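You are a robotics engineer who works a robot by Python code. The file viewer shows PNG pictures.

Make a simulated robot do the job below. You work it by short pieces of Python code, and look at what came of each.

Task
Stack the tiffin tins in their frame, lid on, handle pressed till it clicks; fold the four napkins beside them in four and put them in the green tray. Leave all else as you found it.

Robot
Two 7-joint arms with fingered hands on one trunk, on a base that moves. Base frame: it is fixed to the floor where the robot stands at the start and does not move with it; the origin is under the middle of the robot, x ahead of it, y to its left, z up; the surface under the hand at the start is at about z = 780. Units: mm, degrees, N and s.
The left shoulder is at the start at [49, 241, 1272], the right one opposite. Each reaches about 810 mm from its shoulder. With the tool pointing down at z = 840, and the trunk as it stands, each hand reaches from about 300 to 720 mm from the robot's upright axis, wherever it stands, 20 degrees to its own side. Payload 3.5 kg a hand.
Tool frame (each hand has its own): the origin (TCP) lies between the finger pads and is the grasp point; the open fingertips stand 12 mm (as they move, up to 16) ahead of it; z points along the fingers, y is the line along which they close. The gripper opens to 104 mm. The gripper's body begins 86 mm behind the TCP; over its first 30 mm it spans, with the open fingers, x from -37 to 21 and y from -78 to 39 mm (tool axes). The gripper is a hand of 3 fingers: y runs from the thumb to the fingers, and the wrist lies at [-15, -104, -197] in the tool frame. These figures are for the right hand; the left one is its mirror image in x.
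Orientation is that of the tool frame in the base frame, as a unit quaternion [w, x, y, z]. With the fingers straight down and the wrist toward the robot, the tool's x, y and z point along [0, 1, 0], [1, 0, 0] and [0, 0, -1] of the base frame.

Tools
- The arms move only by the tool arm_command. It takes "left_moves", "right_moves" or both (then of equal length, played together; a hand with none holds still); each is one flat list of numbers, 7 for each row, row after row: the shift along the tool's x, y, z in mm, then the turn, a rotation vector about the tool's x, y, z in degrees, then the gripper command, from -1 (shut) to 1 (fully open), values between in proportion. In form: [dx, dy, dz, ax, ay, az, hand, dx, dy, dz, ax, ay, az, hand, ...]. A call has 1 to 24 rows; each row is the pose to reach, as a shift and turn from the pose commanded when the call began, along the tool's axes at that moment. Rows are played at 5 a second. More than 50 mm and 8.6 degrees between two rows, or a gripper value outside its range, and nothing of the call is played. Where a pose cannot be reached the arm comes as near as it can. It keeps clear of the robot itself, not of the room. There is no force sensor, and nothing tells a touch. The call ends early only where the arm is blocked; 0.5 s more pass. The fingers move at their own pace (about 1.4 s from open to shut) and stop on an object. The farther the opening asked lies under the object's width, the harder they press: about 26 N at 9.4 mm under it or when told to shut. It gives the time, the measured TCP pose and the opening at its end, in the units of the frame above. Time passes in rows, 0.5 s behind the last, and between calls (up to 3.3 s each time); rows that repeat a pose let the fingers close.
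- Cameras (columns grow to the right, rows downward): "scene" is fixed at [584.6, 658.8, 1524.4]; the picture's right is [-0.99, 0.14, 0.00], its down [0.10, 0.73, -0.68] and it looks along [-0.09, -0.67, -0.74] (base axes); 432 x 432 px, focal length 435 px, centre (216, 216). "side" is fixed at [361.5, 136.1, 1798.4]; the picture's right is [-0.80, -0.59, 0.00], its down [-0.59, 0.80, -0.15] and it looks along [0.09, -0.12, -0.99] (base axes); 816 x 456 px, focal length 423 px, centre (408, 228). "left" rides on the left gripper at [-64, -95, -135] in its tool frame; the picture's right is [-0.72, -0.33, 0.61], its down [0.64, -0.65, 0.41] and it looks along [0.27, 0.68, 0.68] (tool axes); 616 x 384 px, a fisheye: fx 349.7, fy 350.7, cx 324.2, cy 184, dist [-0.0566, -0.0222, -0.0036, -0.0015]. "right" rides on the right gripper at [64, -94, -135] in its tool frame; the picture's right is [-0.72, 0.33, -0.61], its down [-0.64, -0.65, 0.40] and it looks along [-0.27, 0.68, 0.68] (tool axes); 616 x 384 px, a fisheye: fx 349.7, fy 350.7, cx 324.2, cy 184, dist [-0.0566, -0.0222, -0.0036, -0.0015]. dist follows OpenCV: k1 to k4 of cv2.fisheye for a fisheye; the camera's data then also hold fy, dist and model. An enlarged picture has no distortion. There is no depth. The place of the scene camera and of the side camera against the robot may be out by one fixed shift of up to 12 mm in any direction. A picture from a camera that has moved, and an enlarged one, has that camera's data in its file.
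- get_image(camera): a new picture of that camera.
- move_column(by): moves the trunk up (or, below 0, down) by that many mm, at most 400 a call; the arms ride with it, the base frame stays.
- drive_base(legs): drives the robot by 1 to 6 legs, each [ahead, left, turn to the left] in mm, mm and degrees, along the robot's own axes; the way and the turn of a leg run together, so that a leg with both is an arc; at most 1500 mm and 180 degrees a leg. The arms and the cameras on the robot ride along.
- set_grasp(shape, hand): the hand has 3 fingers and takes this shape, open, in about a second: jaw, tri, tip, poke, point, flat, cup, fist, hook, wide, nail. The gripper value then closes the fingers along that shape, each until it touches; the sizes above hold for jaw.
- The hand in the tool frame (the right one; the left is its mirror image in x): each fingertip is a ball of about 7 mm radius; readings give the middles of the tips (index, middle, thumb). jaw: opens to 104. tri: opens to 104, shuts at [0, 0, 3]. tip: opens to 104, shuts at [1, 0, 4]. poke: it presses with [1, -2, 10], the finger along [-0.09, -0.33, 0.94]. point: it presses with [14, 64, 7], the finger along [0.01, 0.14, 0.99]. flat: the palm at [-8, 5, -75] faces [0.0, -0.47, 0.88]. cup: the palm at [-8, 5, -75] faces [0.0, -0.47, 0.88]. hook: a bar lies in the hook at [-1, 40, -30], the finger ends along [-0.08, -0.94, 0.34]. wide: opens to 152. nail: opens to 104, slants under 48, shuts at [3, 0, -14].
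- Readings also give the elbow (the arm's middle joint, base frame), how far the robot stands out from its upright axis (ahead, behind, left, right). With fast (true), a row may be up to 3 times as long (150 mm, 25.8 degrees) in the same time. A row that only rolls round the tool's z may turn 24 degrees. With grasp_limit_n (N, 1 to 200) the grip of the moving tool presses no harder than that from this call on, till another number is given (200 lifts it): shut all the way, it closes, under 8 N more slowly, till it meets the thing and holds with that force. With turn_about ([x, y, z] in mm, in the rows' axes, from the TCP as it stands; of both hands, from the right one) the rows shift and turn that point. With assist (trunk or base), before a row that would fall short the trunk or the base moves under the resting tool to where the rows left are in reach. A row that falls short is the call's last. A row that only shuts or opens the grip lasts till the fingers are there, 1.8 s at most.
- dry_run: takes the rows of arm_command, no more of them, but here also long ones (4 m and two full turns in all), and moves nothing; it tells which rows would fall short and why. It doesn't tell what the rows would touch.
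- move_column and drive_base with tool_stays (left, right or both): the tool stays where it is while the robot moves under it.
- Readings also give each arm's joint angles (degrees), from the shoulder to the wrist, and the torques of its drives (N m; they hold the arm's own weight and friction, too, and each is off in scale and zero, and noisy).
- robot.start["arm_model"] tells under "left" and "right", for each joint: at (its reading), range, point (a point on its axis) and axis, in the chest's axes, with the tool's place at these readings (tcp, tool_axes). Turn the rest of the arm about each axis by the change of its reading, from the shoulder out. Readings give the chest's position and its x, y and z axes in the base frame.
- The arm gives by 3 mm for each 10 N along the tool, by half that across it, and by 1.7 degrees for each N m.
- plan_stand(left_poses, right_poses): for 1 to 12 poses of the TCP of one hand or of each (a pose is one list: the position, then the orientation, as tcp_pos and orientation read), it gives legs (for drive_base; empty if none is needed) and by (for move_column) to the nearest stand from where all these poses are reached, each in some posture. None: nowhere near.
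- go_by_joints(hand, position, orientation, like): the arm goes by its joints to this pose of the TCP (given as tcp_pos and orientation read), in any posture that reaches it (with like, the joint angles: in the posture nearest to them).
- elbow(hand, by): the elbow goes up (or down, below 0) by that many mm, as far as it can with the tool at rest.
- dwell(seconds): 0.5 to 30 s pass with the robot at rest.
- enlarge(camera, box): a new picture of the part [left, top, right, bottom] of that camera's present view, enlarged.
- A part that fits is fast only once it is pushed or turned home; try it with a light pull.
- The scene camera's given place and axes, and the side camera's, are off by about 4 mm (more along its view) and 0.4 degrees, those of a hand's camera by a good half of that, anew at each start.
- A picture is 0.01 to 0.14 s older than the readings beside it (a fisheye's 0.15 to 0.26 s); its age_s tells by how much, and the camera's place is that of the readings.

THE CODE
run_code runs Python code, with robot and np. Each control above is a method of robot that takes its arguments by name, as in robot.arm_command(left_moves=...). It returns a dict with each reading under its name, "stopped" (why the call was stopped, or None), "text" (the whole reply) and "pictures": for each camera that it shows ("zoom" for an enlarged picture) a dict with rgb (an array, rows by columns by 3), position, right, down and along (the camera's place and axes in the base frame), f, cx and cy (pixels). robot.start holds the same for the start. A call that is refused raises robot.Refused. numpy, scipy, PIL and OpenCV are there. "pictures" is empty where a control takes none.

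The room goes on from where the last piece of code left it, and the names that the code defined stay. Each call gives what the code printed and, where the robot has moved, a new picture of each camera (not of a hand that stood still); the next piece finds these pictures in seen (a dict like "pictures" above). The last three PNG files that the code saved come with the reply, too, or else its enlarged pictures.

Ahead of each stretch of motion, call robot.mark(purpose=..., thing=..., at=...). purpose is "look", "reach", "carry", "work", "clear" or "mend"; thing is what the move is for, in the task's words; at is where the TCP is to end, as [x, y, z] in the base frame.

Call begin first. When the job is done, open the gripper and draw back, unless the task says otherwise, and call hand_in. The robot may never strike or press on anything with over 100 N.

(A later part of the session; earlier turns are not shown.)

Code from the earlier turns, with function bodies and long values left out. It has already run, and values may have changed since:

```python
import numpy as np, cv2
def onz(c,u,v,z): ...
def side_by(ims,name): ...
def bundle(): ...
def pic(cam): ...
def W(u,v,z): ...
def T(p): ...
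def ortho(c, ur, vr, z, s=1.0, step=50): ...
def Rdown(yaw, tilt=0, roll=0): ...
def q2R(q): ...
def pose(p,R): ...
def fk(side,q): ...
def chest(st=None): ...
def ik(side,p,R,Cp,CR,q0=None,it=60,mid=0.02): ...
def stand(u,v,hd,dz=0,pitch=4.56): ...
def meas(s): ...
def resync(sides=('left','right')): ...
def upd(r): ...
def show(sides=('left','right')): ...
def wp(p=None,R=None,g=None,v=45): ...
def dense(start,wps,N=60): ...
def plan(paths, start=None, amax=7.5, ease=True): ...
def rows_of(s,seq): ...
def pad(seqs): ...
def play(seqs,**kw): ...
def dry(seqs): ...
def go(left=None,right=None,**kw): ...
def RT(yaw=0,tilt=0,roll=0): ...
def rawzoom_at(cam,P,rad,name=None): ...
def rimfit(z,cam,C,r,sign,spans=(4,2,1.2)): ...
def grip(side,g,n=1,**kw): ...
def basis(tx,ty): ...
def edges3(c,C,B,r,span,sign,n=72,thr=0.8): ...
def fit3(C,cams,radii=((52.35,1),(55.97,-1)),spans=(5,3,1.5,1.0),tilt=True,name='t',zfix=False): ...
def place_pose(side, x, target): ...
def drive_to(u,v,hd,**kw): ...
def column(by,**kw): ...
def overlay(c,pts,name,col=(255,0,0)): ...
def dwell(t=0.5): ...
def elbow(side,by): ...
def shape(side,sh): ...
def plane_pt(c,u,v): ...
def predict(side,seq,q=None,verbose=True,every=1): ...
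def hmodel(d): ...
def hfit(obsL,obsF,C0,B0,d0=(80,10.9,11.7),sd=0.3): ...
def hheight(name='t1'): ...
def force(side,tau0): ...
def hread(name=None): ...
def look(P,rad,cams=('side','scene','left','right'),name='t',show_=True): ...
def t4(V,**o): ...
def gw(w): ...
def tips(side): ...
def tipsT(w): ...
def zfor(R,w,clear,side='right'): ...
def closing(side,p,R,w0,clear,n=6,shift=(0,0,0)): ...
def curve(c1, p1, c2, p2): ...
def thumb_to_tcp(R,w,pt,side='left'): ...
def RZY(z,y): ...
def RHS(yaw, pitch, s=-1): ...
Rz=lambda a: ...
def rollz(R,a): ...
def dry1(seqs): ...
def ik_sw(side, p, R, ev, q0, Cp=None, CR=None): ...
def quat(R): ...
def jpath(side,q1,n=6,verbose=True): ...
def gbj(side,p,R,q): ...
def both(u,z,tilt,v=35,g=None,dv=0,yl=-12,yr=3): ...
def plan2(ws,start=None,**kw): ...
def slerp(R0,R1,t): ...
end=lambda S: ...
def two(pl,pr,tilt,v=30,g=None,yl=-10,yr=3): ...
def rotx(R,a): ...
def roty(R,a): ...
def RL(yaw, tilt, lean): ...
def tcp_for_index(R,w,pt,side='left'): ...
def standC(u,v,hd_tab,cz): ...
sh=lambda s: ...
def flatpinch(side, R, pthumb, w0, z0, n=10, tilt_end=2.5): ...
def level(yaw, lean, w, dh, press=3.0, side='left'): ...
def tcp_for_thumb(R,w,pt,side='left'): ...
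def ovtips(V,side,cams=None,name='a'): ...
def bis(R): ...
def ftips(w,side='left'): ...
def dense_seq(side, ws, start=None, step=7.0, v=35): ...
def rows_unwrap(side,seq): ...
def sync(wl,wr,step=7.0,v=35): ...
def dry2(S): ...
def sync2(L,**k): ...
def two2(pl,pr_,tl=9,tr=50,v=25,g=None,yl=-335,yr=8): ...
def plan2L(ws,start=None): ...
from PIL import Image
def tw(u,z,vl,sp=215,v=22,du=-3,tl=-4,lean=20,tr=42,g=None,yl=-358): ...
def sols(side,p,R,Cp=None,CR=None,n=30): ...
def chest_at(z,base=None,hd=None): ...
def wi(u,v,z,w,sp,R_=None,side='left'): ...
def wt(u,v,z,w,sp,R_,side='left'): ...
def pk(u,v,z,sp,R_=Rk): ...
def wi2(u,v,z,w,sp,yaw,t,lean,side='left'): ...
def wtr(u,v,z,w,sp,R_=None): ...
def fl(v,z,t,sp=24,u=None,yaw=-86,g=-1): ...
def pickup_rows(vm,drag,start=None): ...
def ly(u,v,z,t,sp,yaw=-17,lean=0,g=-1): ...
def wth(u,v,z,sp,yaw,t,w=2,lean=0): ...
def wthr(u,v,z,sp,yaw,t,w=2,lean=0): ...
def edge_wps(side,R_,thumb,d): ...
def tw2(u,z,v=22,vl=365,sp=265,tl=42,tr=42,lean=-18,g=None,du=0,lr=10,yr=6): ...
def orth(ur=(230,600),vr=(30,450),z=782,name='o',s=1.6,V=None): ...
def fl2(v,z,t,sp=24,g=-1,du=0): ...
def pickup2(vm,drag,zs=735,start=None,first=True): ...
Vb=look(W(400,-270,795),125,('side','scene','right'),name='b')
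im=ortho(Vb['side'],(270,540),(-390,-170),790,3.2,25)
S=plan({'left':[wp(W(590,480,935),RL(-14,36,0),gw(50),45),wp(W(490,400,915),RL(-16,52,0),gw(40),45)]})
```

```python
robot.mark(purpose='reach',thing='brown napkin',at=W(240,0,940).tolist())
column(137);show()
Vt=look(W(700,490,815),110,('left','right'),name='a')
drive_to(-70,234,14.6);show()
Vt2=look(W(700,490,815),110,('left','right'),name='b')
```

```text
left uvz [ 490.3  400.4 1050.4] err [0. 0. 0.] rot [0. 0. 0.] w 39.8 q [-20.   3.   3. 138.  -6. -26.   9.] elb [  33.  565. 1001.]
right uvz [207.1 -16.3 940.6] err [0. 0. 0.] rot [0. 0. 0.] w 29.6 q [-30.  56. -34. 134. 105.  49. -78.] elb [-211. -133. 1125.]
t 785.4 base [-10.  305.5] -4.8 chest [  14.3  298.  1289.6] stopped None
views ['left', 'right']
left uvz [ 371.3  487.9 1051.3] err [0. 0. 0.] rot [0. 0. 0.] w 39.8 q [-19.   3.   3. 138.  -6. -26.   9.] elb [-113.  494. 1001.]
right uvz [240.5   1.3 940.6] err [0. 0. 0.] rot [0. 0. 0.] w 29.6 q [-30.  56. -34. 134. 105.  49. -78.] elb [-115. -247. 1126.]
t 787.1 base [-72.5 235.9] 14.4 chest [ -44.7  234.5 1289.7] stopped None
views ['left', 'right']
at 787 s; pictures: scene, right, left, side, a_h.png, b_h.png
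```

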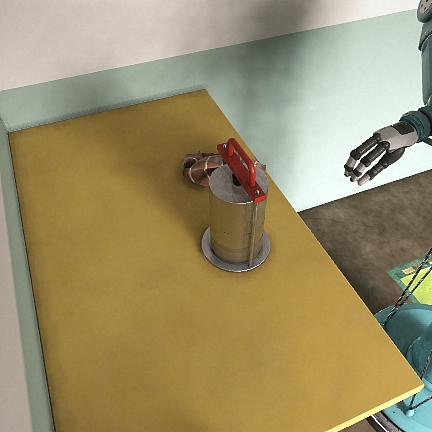

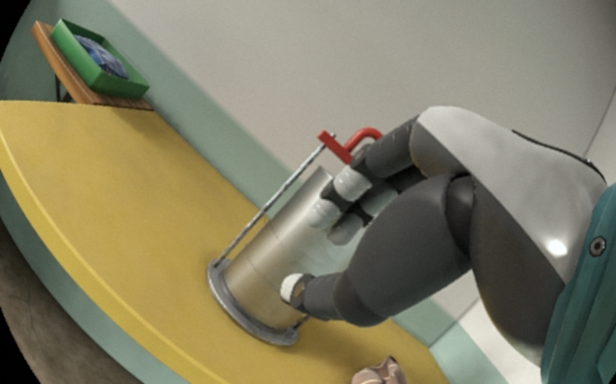

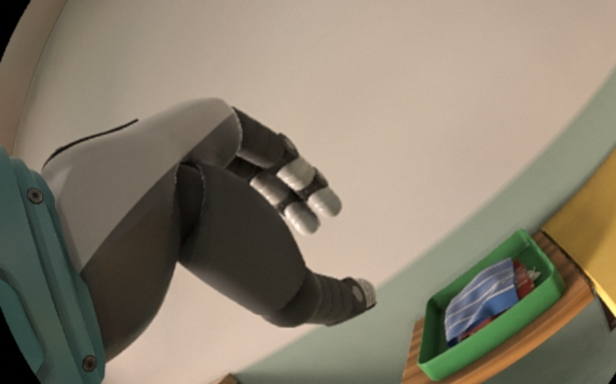

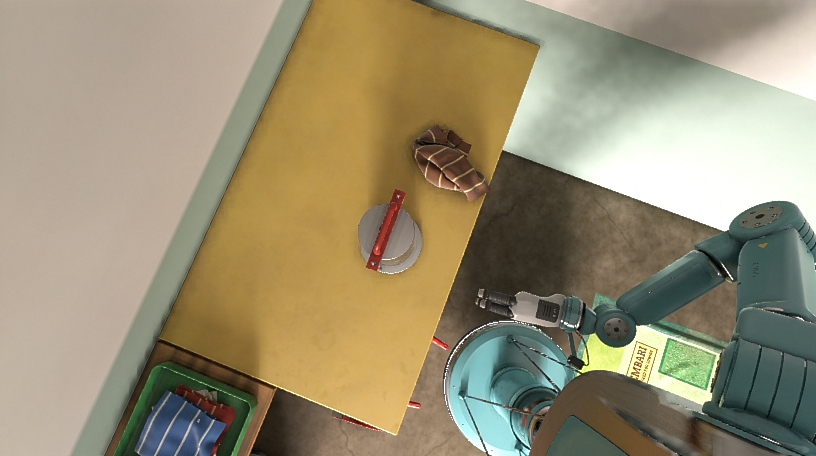

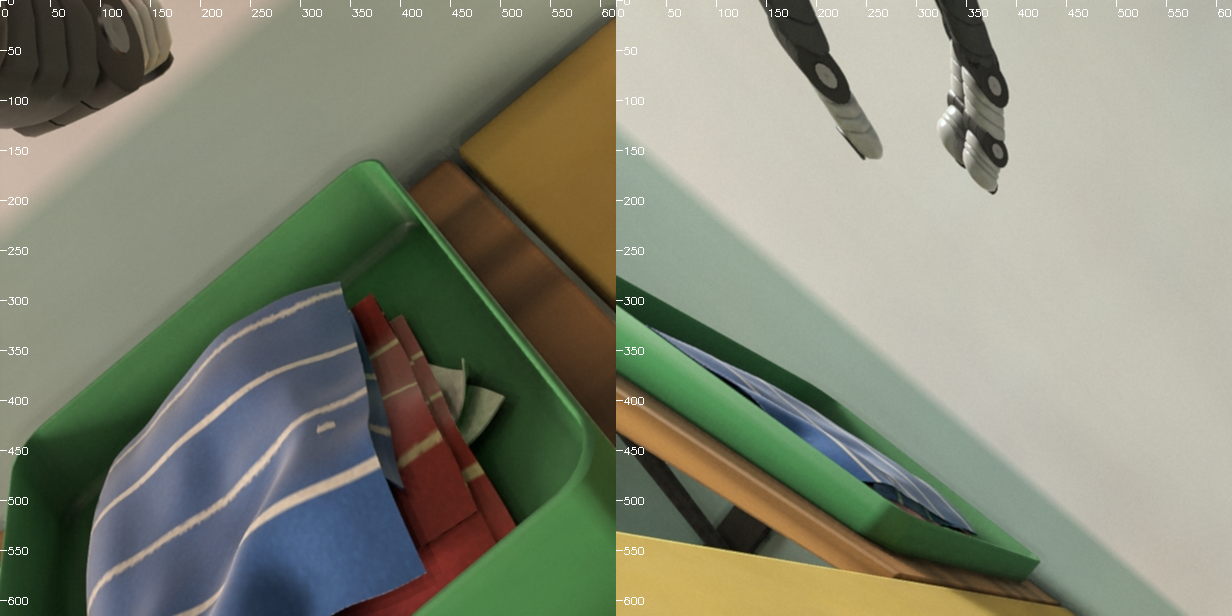

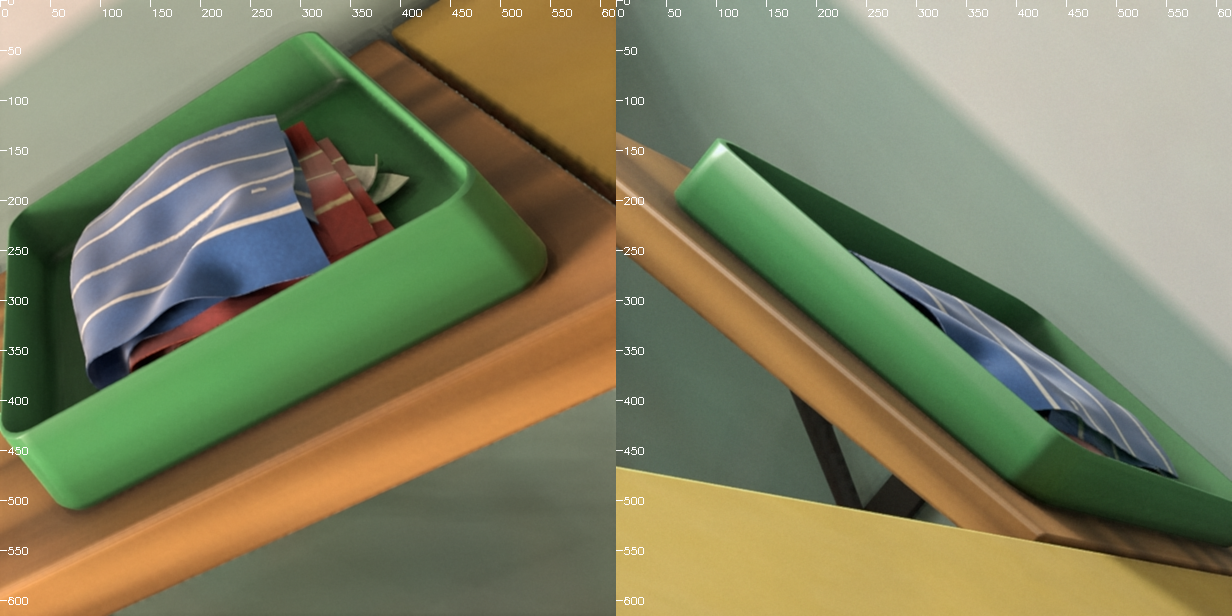

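```python
Vz=look(W(690,500,815),55,('left',),show_=False);Vz2=look(W(720,460,822),55,('right',),show_=False)
def enh(im,g=0.55): return (255*(im/255.)**g).astype(np.uint8)
side_by([enh(Vz['left']['rgb']),enh(Vz2['right']['rgb'])],'z')
```

```text
at 787 s; pictures: z.png
```

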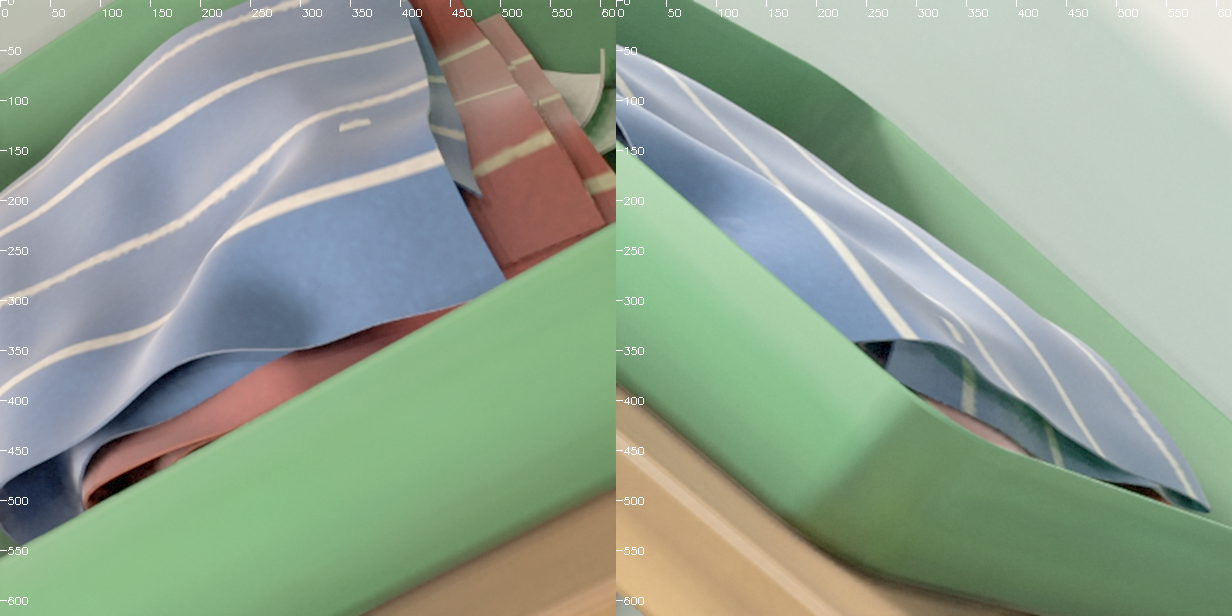

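```python
c=Vz['left']
for p in[(100,445),(200,408),(250,375),(290,350)]: print('bottom hem',T(onz(c,*p,812)).round())
Vs=look(W(700,490,815),75,('side',),show_=False);Vq={'left':c,'side':Vs['side'],'right':Vz2['right']}
print('inner corner',t4(Vq,left=(482,197),side=(517,160)))
print('s7 end',t4(Vq,left=(442,157),side=(495,176)),t4(Vq,right=(297,339),side=(495,176)))
print('s6 end',t4(Vq,left=(427,84),side=(389,100)))
print('mark',t4(Vq,left=(355,125),side=(379,183)))
curve(c,[(230,235),(300,200),(370,175)],Vs['side'],[(495,176),(440,270),(395,340),(380,380),(372,420),(352,455)])
curve(c,[(200,355),(260,349),(330,342),(400,320)],Vs['side'],[(593,207),(565,260),(520,330),(495,385),(465,455)])
```

```text
bottom hem [670. 553. 812.]
bottom hem [663. 527. 812.]
bottom hem [665. 514. 812.]
bottom hem [666. 503. 812.]
inner corner (array([691.3, 452. , 807.3]), array([0.9, 0.9]))
s7 end (array([691.7, 453. , 819.1]), array([1.1, 1.1])) (array([692.2, 453.2, 819.6]), array([0.8, 0.8]))
s6 end (array([729.3, 446.5, 816.8]), array([0.7, 0.7]))
mark (array([721. , 465.7, 821.2]), array([1., 1.]))
(230, 235) [698.3 502.2 824.1] 0.1
(300, 200) [694.8 483.6 824.7] 0.1
(370, 175) [692.9 467.2 822.6] 0.1
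(200, 355) [668.7 520.5 819.1] 0.0
(260, 349) [670.3 509.2 812.8] 0.0
(330, 342) [671.8 496.2 806. ] 0.0
(400, 320) [669.4 480.8 804.2] 0.1
at 787 s; pictures: 2233_zoom.png
```

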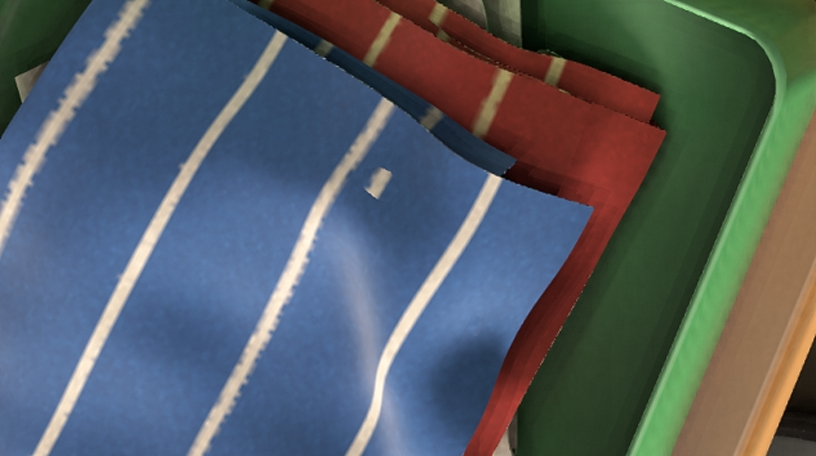

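```python
Rb=RT(-8,56)
robot.mark(purpose='reach',thing='brown napkin',at=W(255,-256,800).tolist())
S=plan({'right':[wp(W(232,-140,885),RL(-2,48,0),gw(40),45),wp(W(250,-254,808),Rb,gw(50),35)]})
o=predict('right',S['right'],every=2)
if dry2(S):
    play(S);show(('right',));print(tips('right').round(1))
    V=look(W(320,-255,795),70,('side','scene','right'))
```

```text
r 0 [237. -22. 934.] e 0.0 mg 12 elb [-115. -256. 1139.] wr [  29.  -54. 1008.] frame 184 [-33.  59. -33. 132. 101.  51. -70.]
r 2 [232. -98. 905.] e 0.0 mg 24 elb [-108. -270. 1162.] wr [  18. -115.  967.] frame 191 [-37.  64. -30. 120.  91.  57. -48.]
r 4 [ 233. -164.  872.] e 0.0 mg 32 elb [-107. -266. 1153.] wr [  15. -167.  921.] frame 211 [-34.  62. -31. 104.  83.  61. -32.]
r 6 [ 241. -217.  837.] e 0.0 mg 40 elb [-101. -249. 1121.] wr [  20. -209.  872.] frame 230 [-26.  57. -34.  85.  75.  64. -18.]
r 8 [ 250. -254.  808.] e 0.0 mg 48 elb [ -83. -227. 1088.] wr [  28. -238.  832.] frame 246 [-17.  51. -37.  67.  69.  67.  -7.]
9 every row is in reach
right uvz [ 250.3 -253.5  807.9] err [ 0.3  0.5 -0.1] rot [-0.  -0.   0.3] w 49.0 q [-18.  49. -34.  67.  66.  66.  -6.] elb [ -88. -224. 1086.]
t 789.3 base [-72.7 235.6] 14.4 chest [ -44.7  234.7 1289.7] stopped None
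[[ 272.  -249.6  832.2]
 [ 269.8 -267.   832.3]
 [ 234.7 -251.9  779.4]]
views ['side', 'scene', 'right']
at 789 s; pictures: scene, right, side, t_f.png, t_h.png
```

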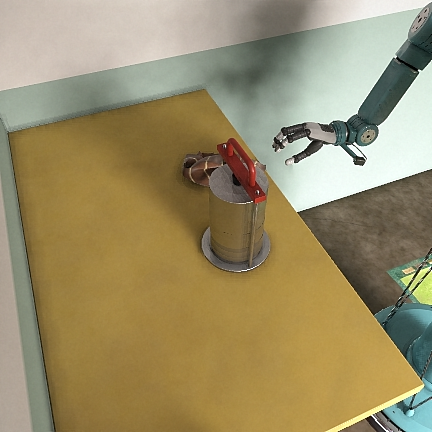

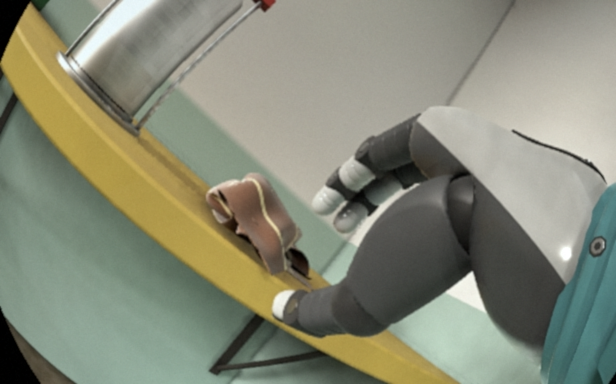

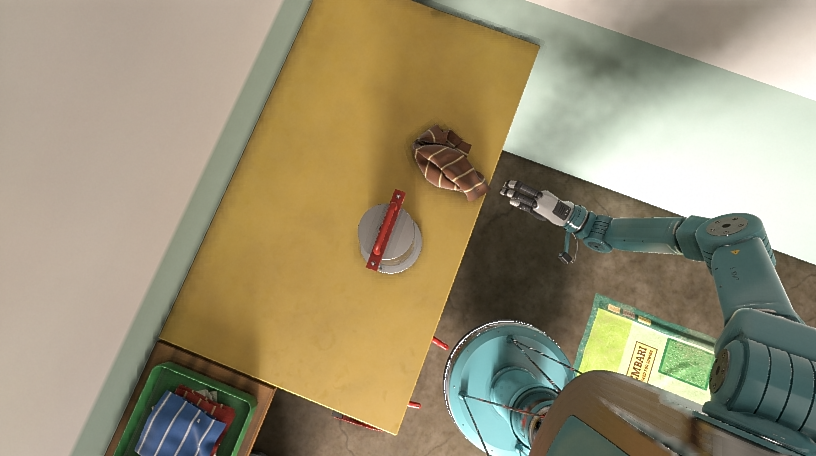

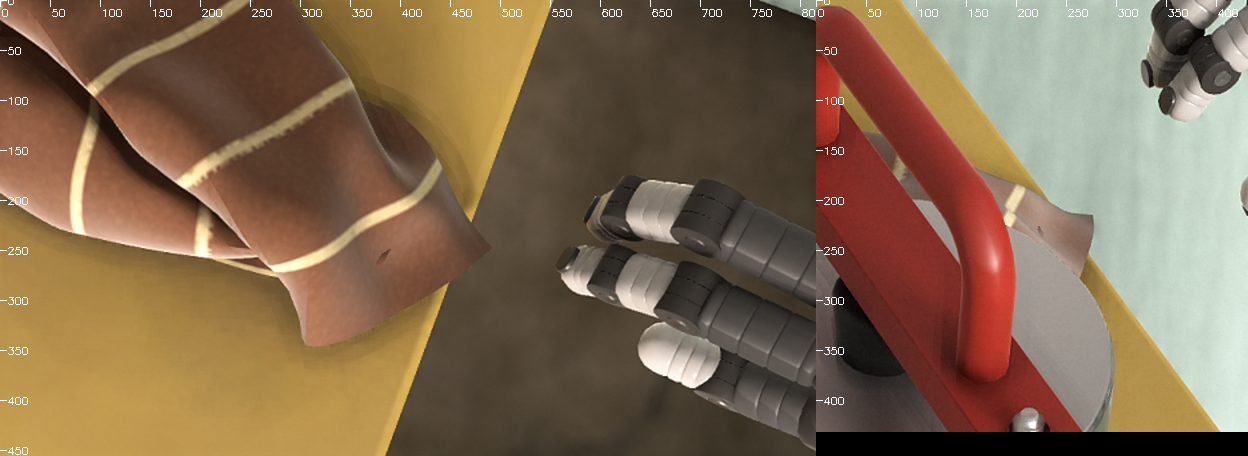

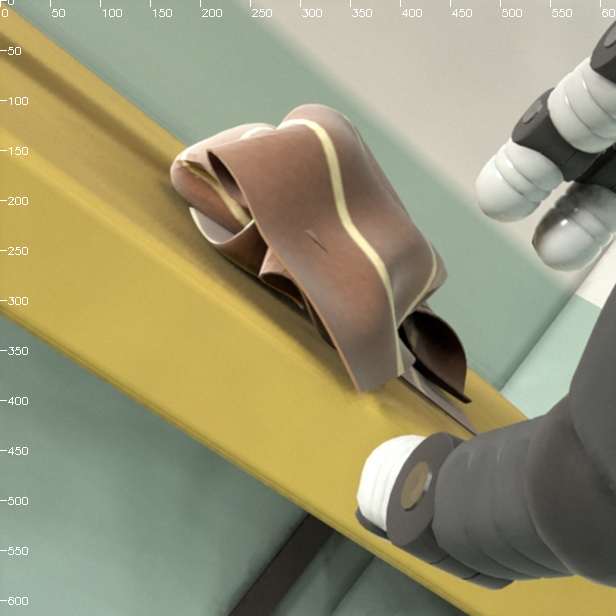

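```python
print('tip',t4(V,side=(490,246),right=(360,392),scene=(277,215)))
print('s1 end',t4(V,side=(440,162),right=(402,375)))
print('hem fold',t4(V,side=(305,343),right=(210,150)))
print('mark',t4(V,side=(384,257),right=(316,240),scene=(224,231)))
curve(V['right'],[(335,345),(305,298),(275,258),(250,210)],V['side'],[(490,246),(450,280),(400,315),(350,338),(305,343)])
curve(V['right'],[(395,330),(380,265),(345,225),(325,140)],V['side'],[(440,162),(420,195),(380,215),(330,255),(275,268)])
```

```text
tip (array([ 292.7, -264.6,  780.2]), array([1.1, 0.5, 0.9]))
s1 end (array([ 317. , -282.4,  786.1]), array([0.8, 0.8]))
hem fold (array([ 337.2, -211.6,  799.7]), array([1.2, 1.2]))
mark (array([ 323.9, -244.4,  799.7]), array([0.8, 0.5, 0.8]))
(335, 345) [ 298.1 -255.4  784.3] 0.0
(305, 298) [ 304.1 -244.8  788. ] 0.1
(275, 258) [ 310.1 -235.3  790.7] 0.1
(250, 210) [ 317.8 -225.3  795.3] 0.1
(395, 330) [ 318.8 -274.7  794. ] 0.0
(380, 265) [ 323.1 -261.8  804.3] 0.1
(345, 225) [ 331.8 -250.6  806.6] 0.1
(325, 140) [ 340.1 -234.   820.5] 0.1
at 789 s; pictures: none, as the robot has not moved
```

```python
Rb=RT(-8,61)
wr_=lambda u,v,z,w,sp: wt(u,v,z,w,sp,Rb,'right')
S=plan({'right':[wr_(272,-260,762,56,18),wr_(291,-262.5,766,50,10),wr_(294,-262.5,784,40,7),wr_(301,-262,791.5,32,6),wr_(311,-260.5,792.5,24,6)]})
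for w in(14,6,0,0): S['right'].append((tcp_for_thumb(Rb,w,W(311.5,-260.5,792.5),'right'),Rb,gw(w)))
robot.mark(purpose='reach',thing='brown napkin',at=S['right'][-1][0].tolist())
o=predict('right',S['right'],every=5)
if dry2(S):
    play(S,grasp_limit_n=12);show(('right',));print(tips('right').round(1))
    V=look(W(315,-258,798),55,('side','scene','right'))
```

```text
r 0 [ 258. -256.  803.] e 0.0 mg 47 elb [ -78. -214. 1073.] wr [  36. -240.  819.] frame 241 [-14.  47. -35.  61.  64.  68.  -3.]
r 5 [ 305. -264.  805.] e 0.0 mg 48 elb [ -42. -200. 1056.] wr [  82. -248.  809.] frame 216 [ -4.  43. -37.  51.  60.  67.   1.]
r 10 [ 316. -261.  807.] e 0.0 mg 49 elb [ -37. -199. 1055.] wr [  93. -245.  811.] frame 206 [ -3.  43. -37.  52.  60.  66.   1.]
r 13 [ 313. -261.  801.] e 0.0 mg 47 elb [ -35. -194. 1051.] wr [  90. -245.  805.] frame 208 [ -2.  42. -38.  49.  59.  67.   2.]
14 every row is in reach
right uvz [ 306.8 -260.9  801.1] err [-5.9 -0.2  0.1] rot [-0.1  0.7  0.1] w 9.2 q [ -4.  42. -36.  51.  59.  66.   1.] elb [ -41. -197. 1053.]
t 792.6 base [-72.7 235.6] 14.4 chest [ -46.1  235.1 1289.7] stopped None
[[ 313.2 -256.3  802.6]
 [ 311.6 -272.1  802.8]
 [ 296.1 -262.3  777.2]]
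views ['side', 'scene', 'right']
at 793 s; pictures: scene, right, side, t_f.png, t_h.png
```

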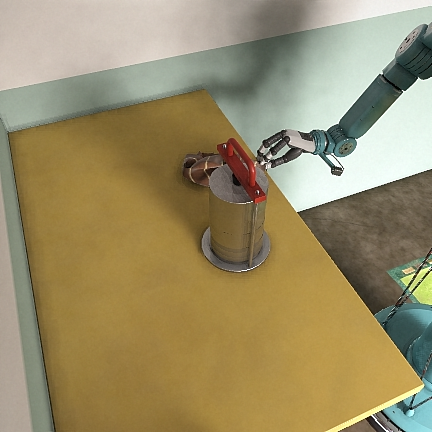

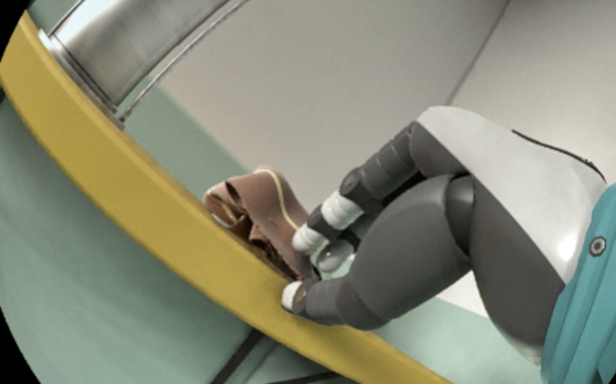

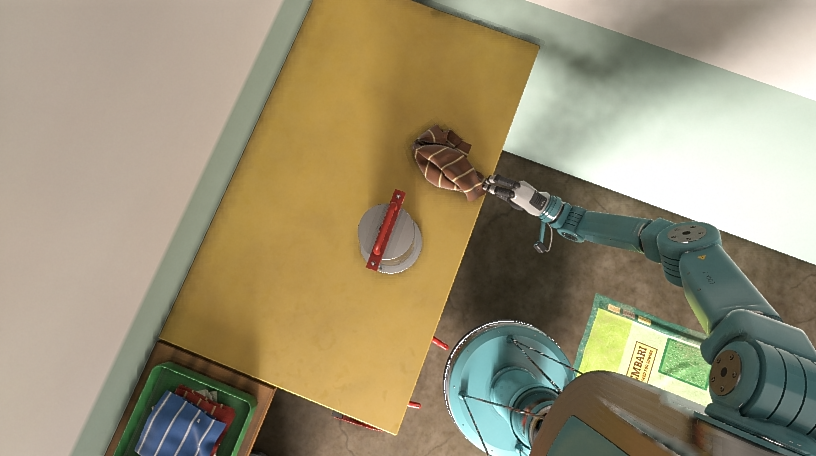

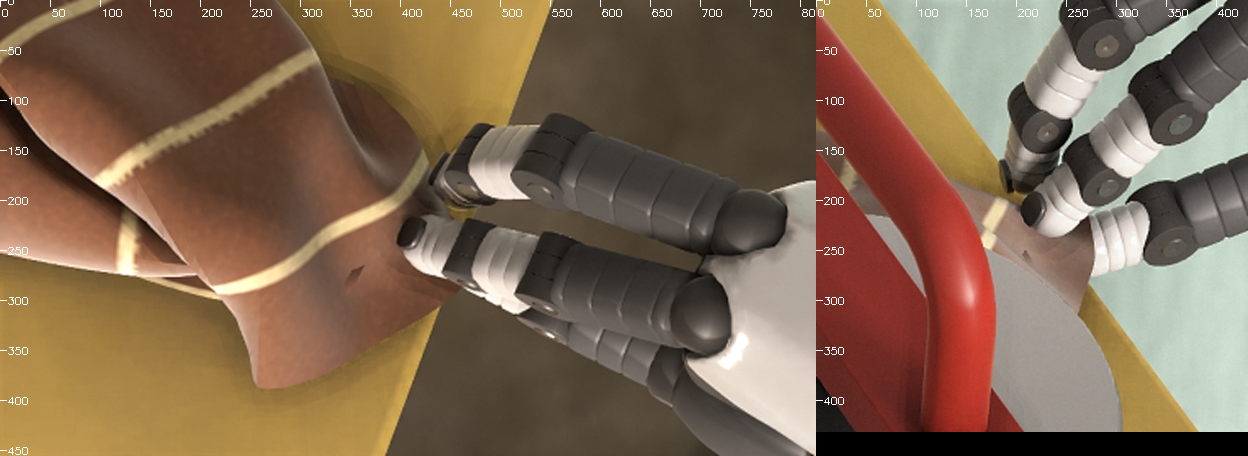

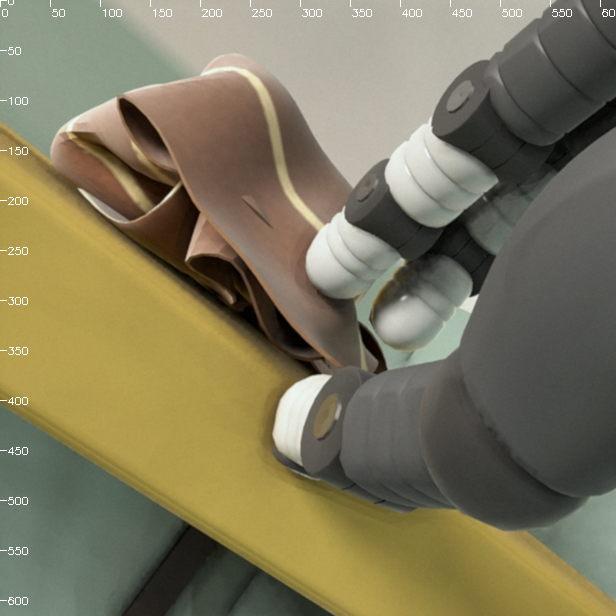

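```python
robot.mark(purpose='mend',thing='brown napkin',at=tcp_for_thumb(Rb,0,W(311.5,-260.5,793),'right').tolist())
row=lambda u,v,z,w:(tcp_for_thumb(Rb,w,W(u,v,z),'right'),Rb,gw(w))
S={'right':[row(295,-261.5,785,16),row(292.5,-261.5,788,16),row(293.5,-261.5,792,16),row(297,-261.5,793,16)]}
play(S);show(('right',));print(tips('right').round(1))
V=look(W(315,-258,798),55,('side','right'))
```

```text
right uvz [ 302.2 -262.1  808.8] err [0.2 0.1 0.4] rot [ 0.  -0.2  0.1] w 15.5 q [ -5.  44. -38.  54.  62.  68.  -0.] elb [ -45. -204. 1060.]
t 793.9 base [-72.7 235.6] 14.4 chest [ -44.5  234.7 1289.3] stopped None
[[ 314.  -257.2  820.4]
 [ 311.8 -275.   820.2]
 [ 296.9 -261.   793.3]]
views ['side', 'right']
at 794 s; pictures: scene, right, side, t_f.png, t_h.png
```

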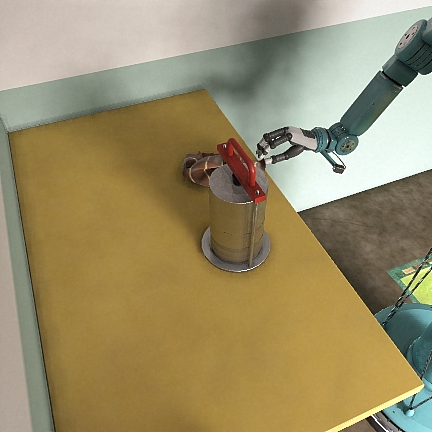

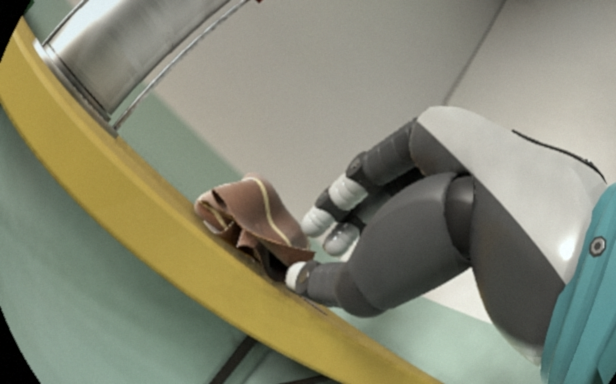

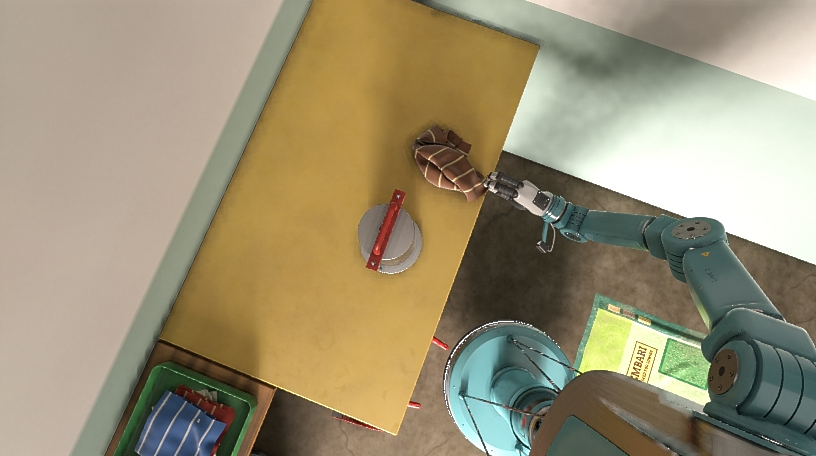

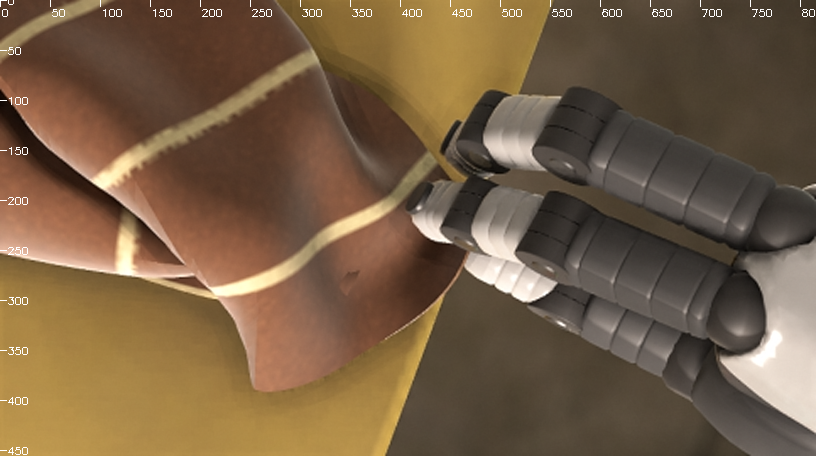

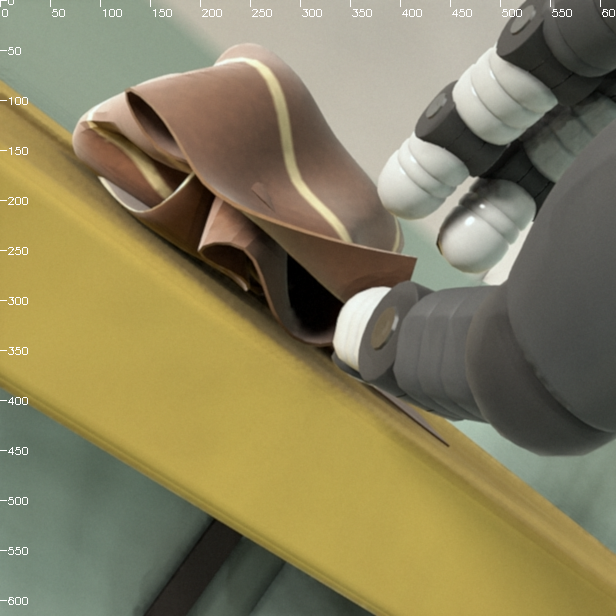

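```python
robot.mark(purpose='reach',thing='brown napkin',at=tcp_for_thumb(Rb,0,W(314,-260,793),'right').tolist())
S={'right':[row(302,-261,793,16),row(308,-260.5,793,16),row(313,-260,793,16),row(314,-260,794,8),row(314,-260,794.5,0),row(314,-260,794.5,0),row(314,-260,794.5,0)]}
play(S,grasp_limit_n=12);show(('right',));print(tips('right').round(1))
V=look(W(315,-258,800),55,('side','right','scene'))
```

```text
right uvz [ 315.7 -259.9  803.4] err [0.5 0.3 0.4] rot [ 0.1 -0.1  0.2] w 0.0 q [ -2.  43. -39.  50.  60.  67.   1.] elb [ -34. -197. 1053.]
t 795.8 base [-72.7 235.6] 14.4 chest [ -44.6  234.7 1289.3] stopped None
[[ 321.9 -255.2  804.8]
 [ 319.5 -270.7  802.9]
 [ 316.3 -261.   797.1]]
views ['side', 'right', 'scene']
at 796 s; pictures: scene, right, side, t_f.png, t_h.png
```

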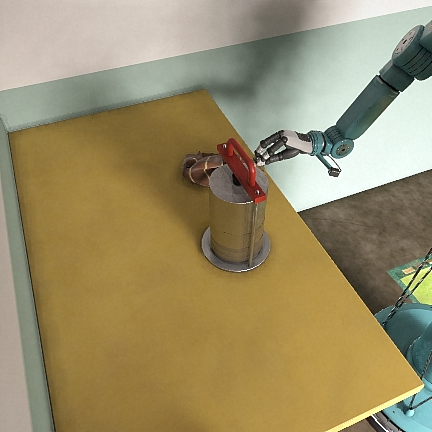

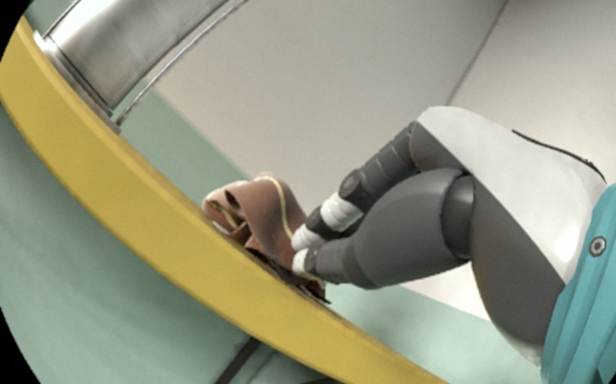

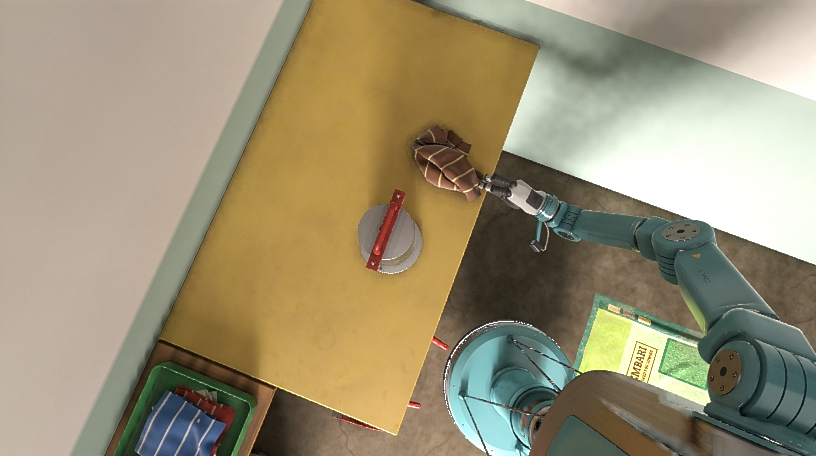

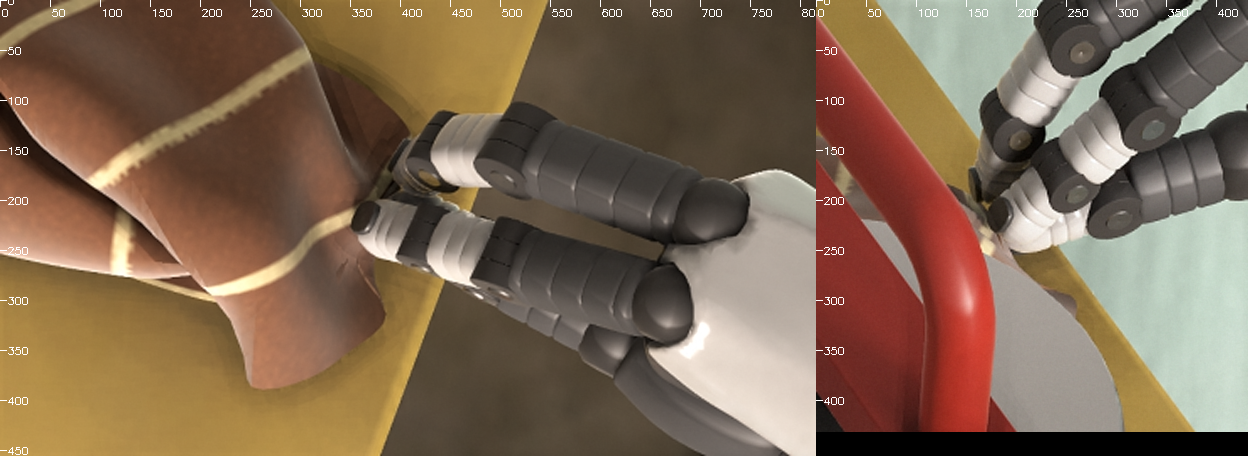

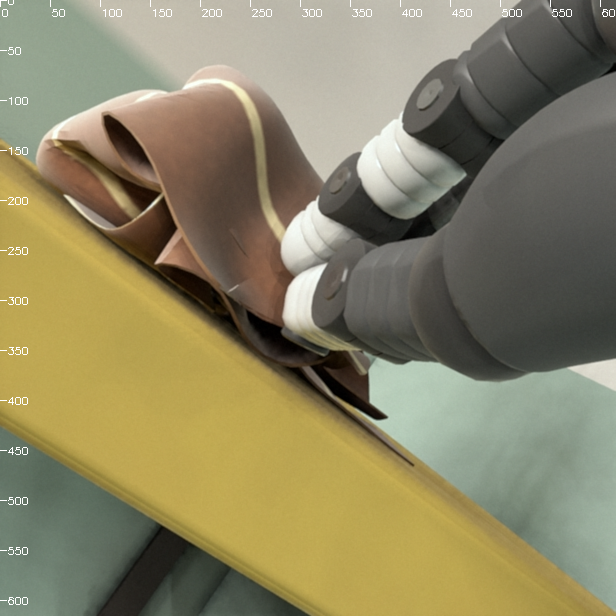

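```python
robot.mark(purpose='carry',thing='brown napkin',at=W(310,-260,850).tolist())
S=plan({'right':[wp(W(310,-260,850),RT(-8,56),-1,14)]})
play(S);show(('right',));print(tips('right').round(1))
V=look(W(320,-258,830),70,('side','right','scene'))
```

```text
right uvz [ 310.5 -259.5  850.3] err [0.5 0.5 0.3] rot [ 0.   0.3 -0.1] w 0.0 q [-16.  55. -30.  77.  73.  56. -12.] elb [ -71. -244. 1105.]
t 797.6 base [-72.7 235.6] 14.4 chest [ -44.6  234.8 1289.3] stopped None
[[ 316.7 -254.1  851.2]
 [ 314.2 -270.3  849.3]
 [ 310.4 -260.   845.6]]
views ['side', 'right', 'scene']
at 801 s; pictures: scene, right, side, t_f.png, t_h.png
```

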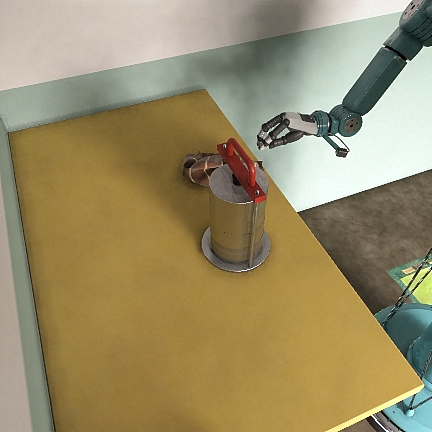

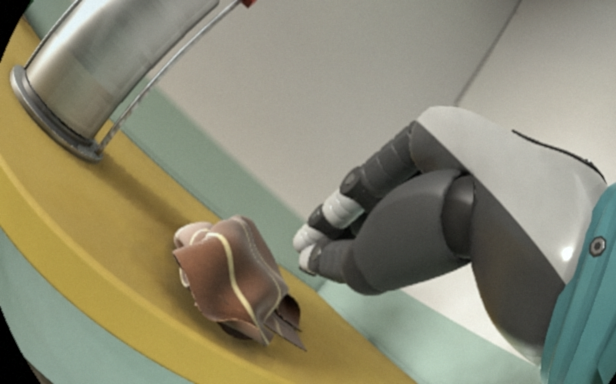

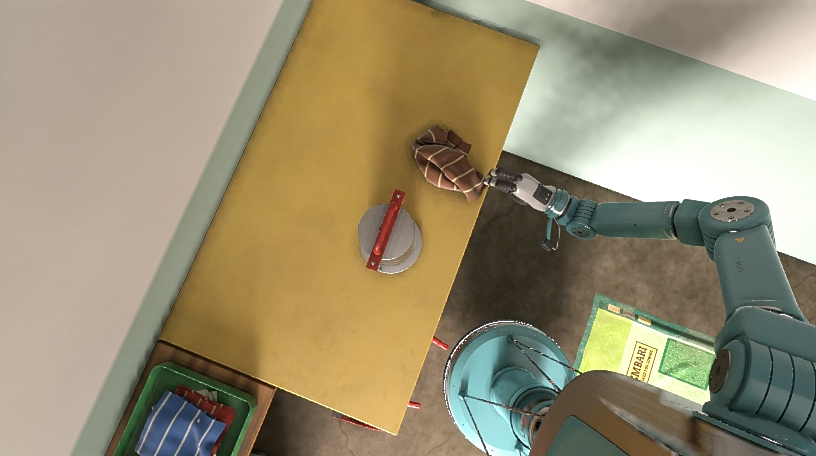

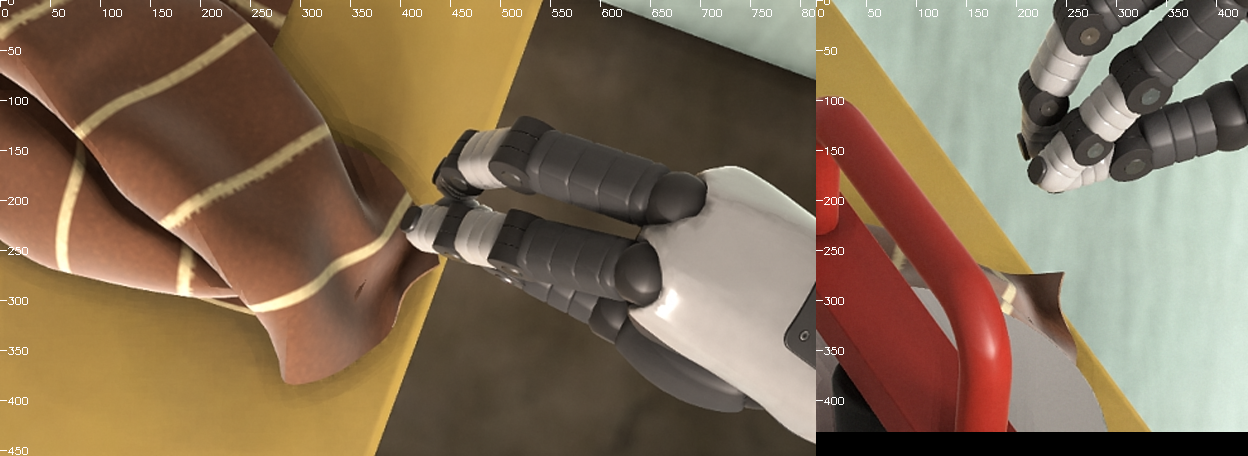

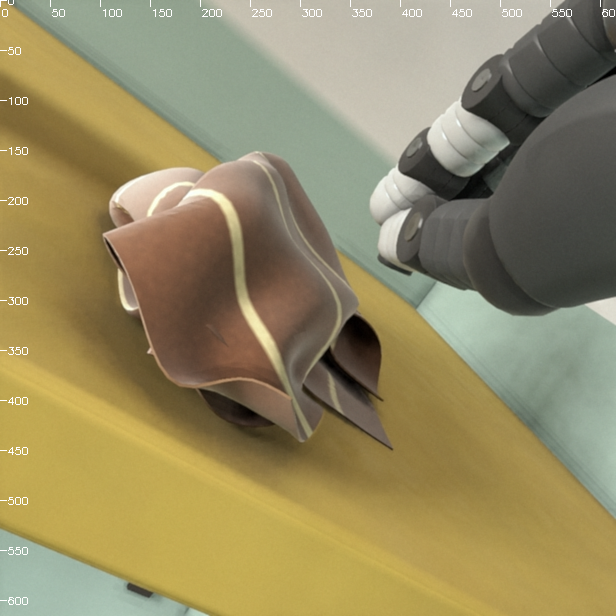

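```python
print('tip',t4(V,right=(290,396),scene=(247,272)))
print('s1 end',t4(V,side=(405,190),right=(310,437)))
print('hem fold',t4(V,side=(285,381),right=(104,235)))
print('mark',t4(V,side=(360,290),right=(216,333)))
curve(V['right'],[(270,386),(240,380),(205,387),(175,382),(150,350),(135,300)],V['side'],[(450,255),(437,266),(415,280),(401,300),(393,330),(370,355),(330,378),(285,381)])
curve(V['right'],[(290,400),(270,350),(242,300),(236,230)],V['side'],[(405,190),(395,225),(370,250),(340,262),(310,295),(250,310)])
```

```text
tip (array([ 305.4, -261.1,  801.1]), array([0.3, 0.3]))
s1 end (array([ 322.1, -283.4,  789.4]), array([0., 0.]))
hem fold (array([ 337.2, -209. ,  800.5]), array([0.1, 0.1]))
mark (array([ 325.3, -244.7,  798.4]), array([0.5, 0.5]))
(270, 386) [ 308.4 -256.6  799.5] 0.0
(240, 380) [ 311.1 -250.7  796.3] 0.1
(205, 387) [ 311.2 -244.8  791.1] 0.0
(175, 382) [ 311.1 -237.9  788.8] 0.1
(150, 350) [ 314.4 -229.6  790.8] 0.0
(135, 300) [ 320.4 -220.9  796.4] 0.1
(290, 400) [ 321.7 -271.1  794.9] 0.1
(270, 350) [ 325.8 -259.5  801.7] 0.1
(242, 300) [ 334.9 -247.9  806.2] 0.1
(236, 230) [ 339.2 -235.2  819.4] 0.1
at 801 s; pictures: none, as the robot has not moved
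```

```python
Rb=RT(-6,56)
ws,rows,pf=edge_wps('right',Rb,(294.5,-257,777.5),(-20,0))
robot.mark(purpose='mend',thing='brown napkin',at=pf.tolist())
ii=T(pf+ftips(0,'right')@Rb.T);print(ii.round(1))
wir=lambda u,v,z,w,sp: wi(u,v,z,w,sp,Rb,'right')
S=plan({'right':[wir(302,ii[0,1],850,44,14),wir(312,ii[0,1],822,50,12)]+ws[:2]})
for p,R_,g in S['right']: print(T(p+ftips((g+1)*52,'right')@R_.T)[[0,2]].round().ravel())
if dry2(S):
    play(S,grasp_limit_n=12);show(('right',));print(tips('right').round(1))
    V=look(W(315,-258,790),60,('side','right','scene'))
```

```text
[[ 304.5 -252.   789.3]
 [ 302.4 -268.9  789.5]
 [ 294.5 -257.   777.5]]
[ 314. -254.  855.  298. -258.  835.]
[ 307. -253.  856.  282. -256.  822.]
[ 302. -252.  853.  269. -255.  807.]
[ 304. -252.  843.  268. -254.  793.]
[ 307. -252.  833.  270. -254.  781.]
[ 312. -252.  823.  274. -254.  770.]
[ 320. -252.  810.  283. -254.  758.]
[ 325. -252.  798.  290. -254.  749.]
[ 325. -252.  790.  293. -255.  746.]
[ 325. -252.  786.  295. -255.  745.]
10 every row is in reach
right uvz [ 306.6 -256.1  769.1] err [-0.1  0.   1.1] rot [-0.2 -0.   0.1] w 36.3 q [  1.  40. -41.  41.  56.  66.   7.] elb [ -23. -184. 1043.]
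t 805.5 base [-72.7 235.6] 14.4 chest [ -44.8  234.9 1289.4] stopped None
[[ 325.1 -251.4  788.8]
 [ 323.2 -269.2  788.5]
 [ 293.9 -255.3  745.3]]
views ['side', 'right', 'scene']
at 805 s; pictures: scene, right, side, t_f.png, t_h.png
```

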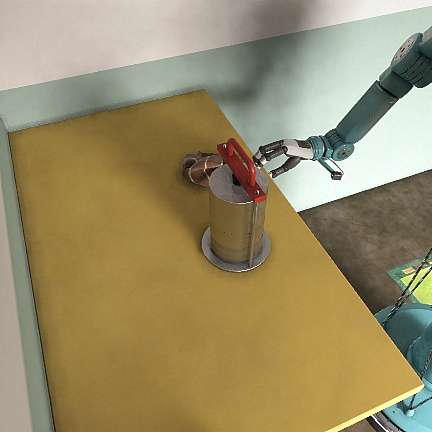

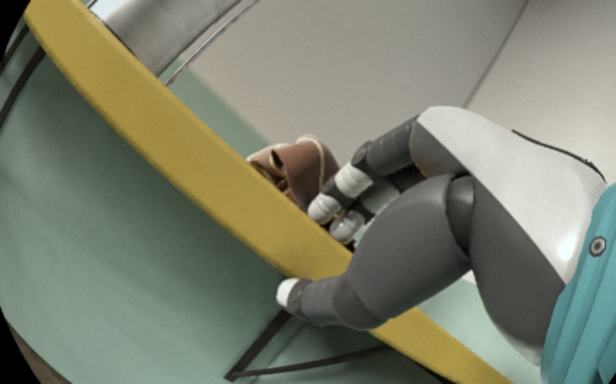

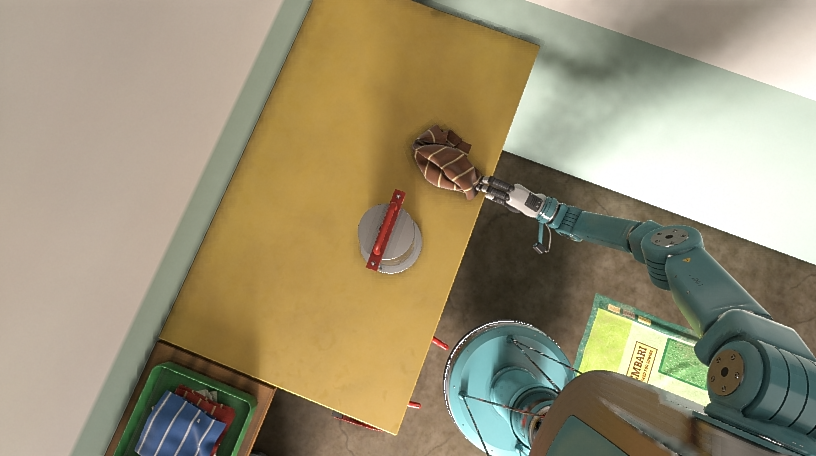

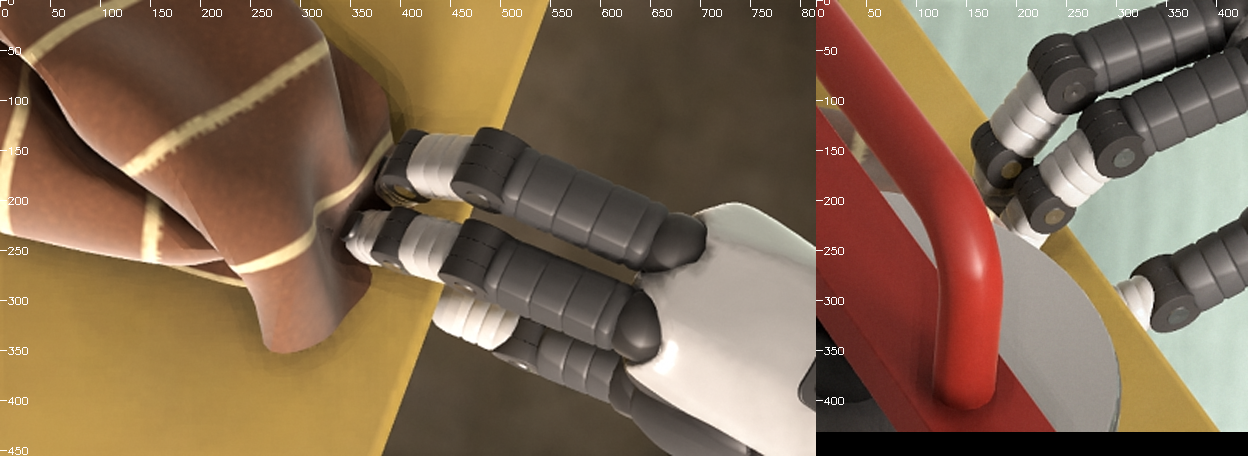

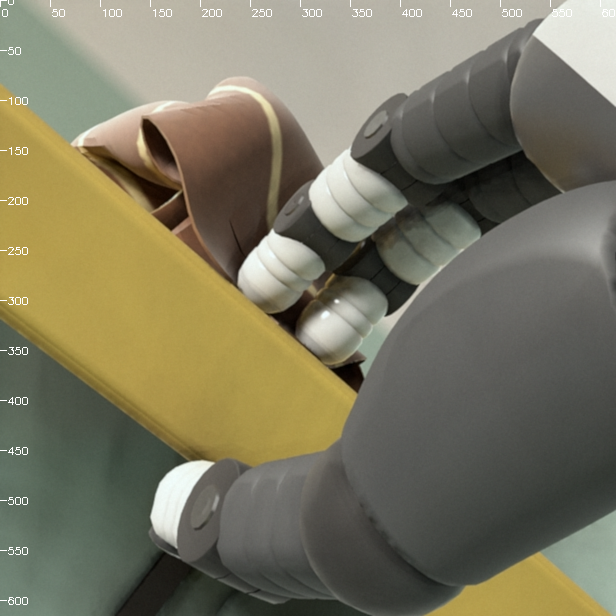

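```python
S=plan({'right':[wir(303,ii[0,1],786.5,34,5)]})
play(S,grasp_limit_n=12);show(('right',));print(tips('right').round(1))
V=look(W(305,-258,790),60,('side','right','scene'))
```

```text
right uvz [ 286.  -256.2  770.2] err [0.3 0.1 1.4] rot [-0.1 -0.1  0.1] w 34.2 q [ -3.  41. -40.  45.  56.  67.   5.] elb [ -39. -189. 1047.]
t 807.2 base [-72.7 235.6] 14.4 chest [ -44.7  235.1 1289.4] stopped None
[[ 302.8 -252.3  787.9]
 [ 301.7 -268.4  788.2]
 [ 274.8 -253.9  747.6]]
views ['side', 'right', 'scene']
at 807 s; pictures: scene, right, side, t_f.png, t_h.png
```

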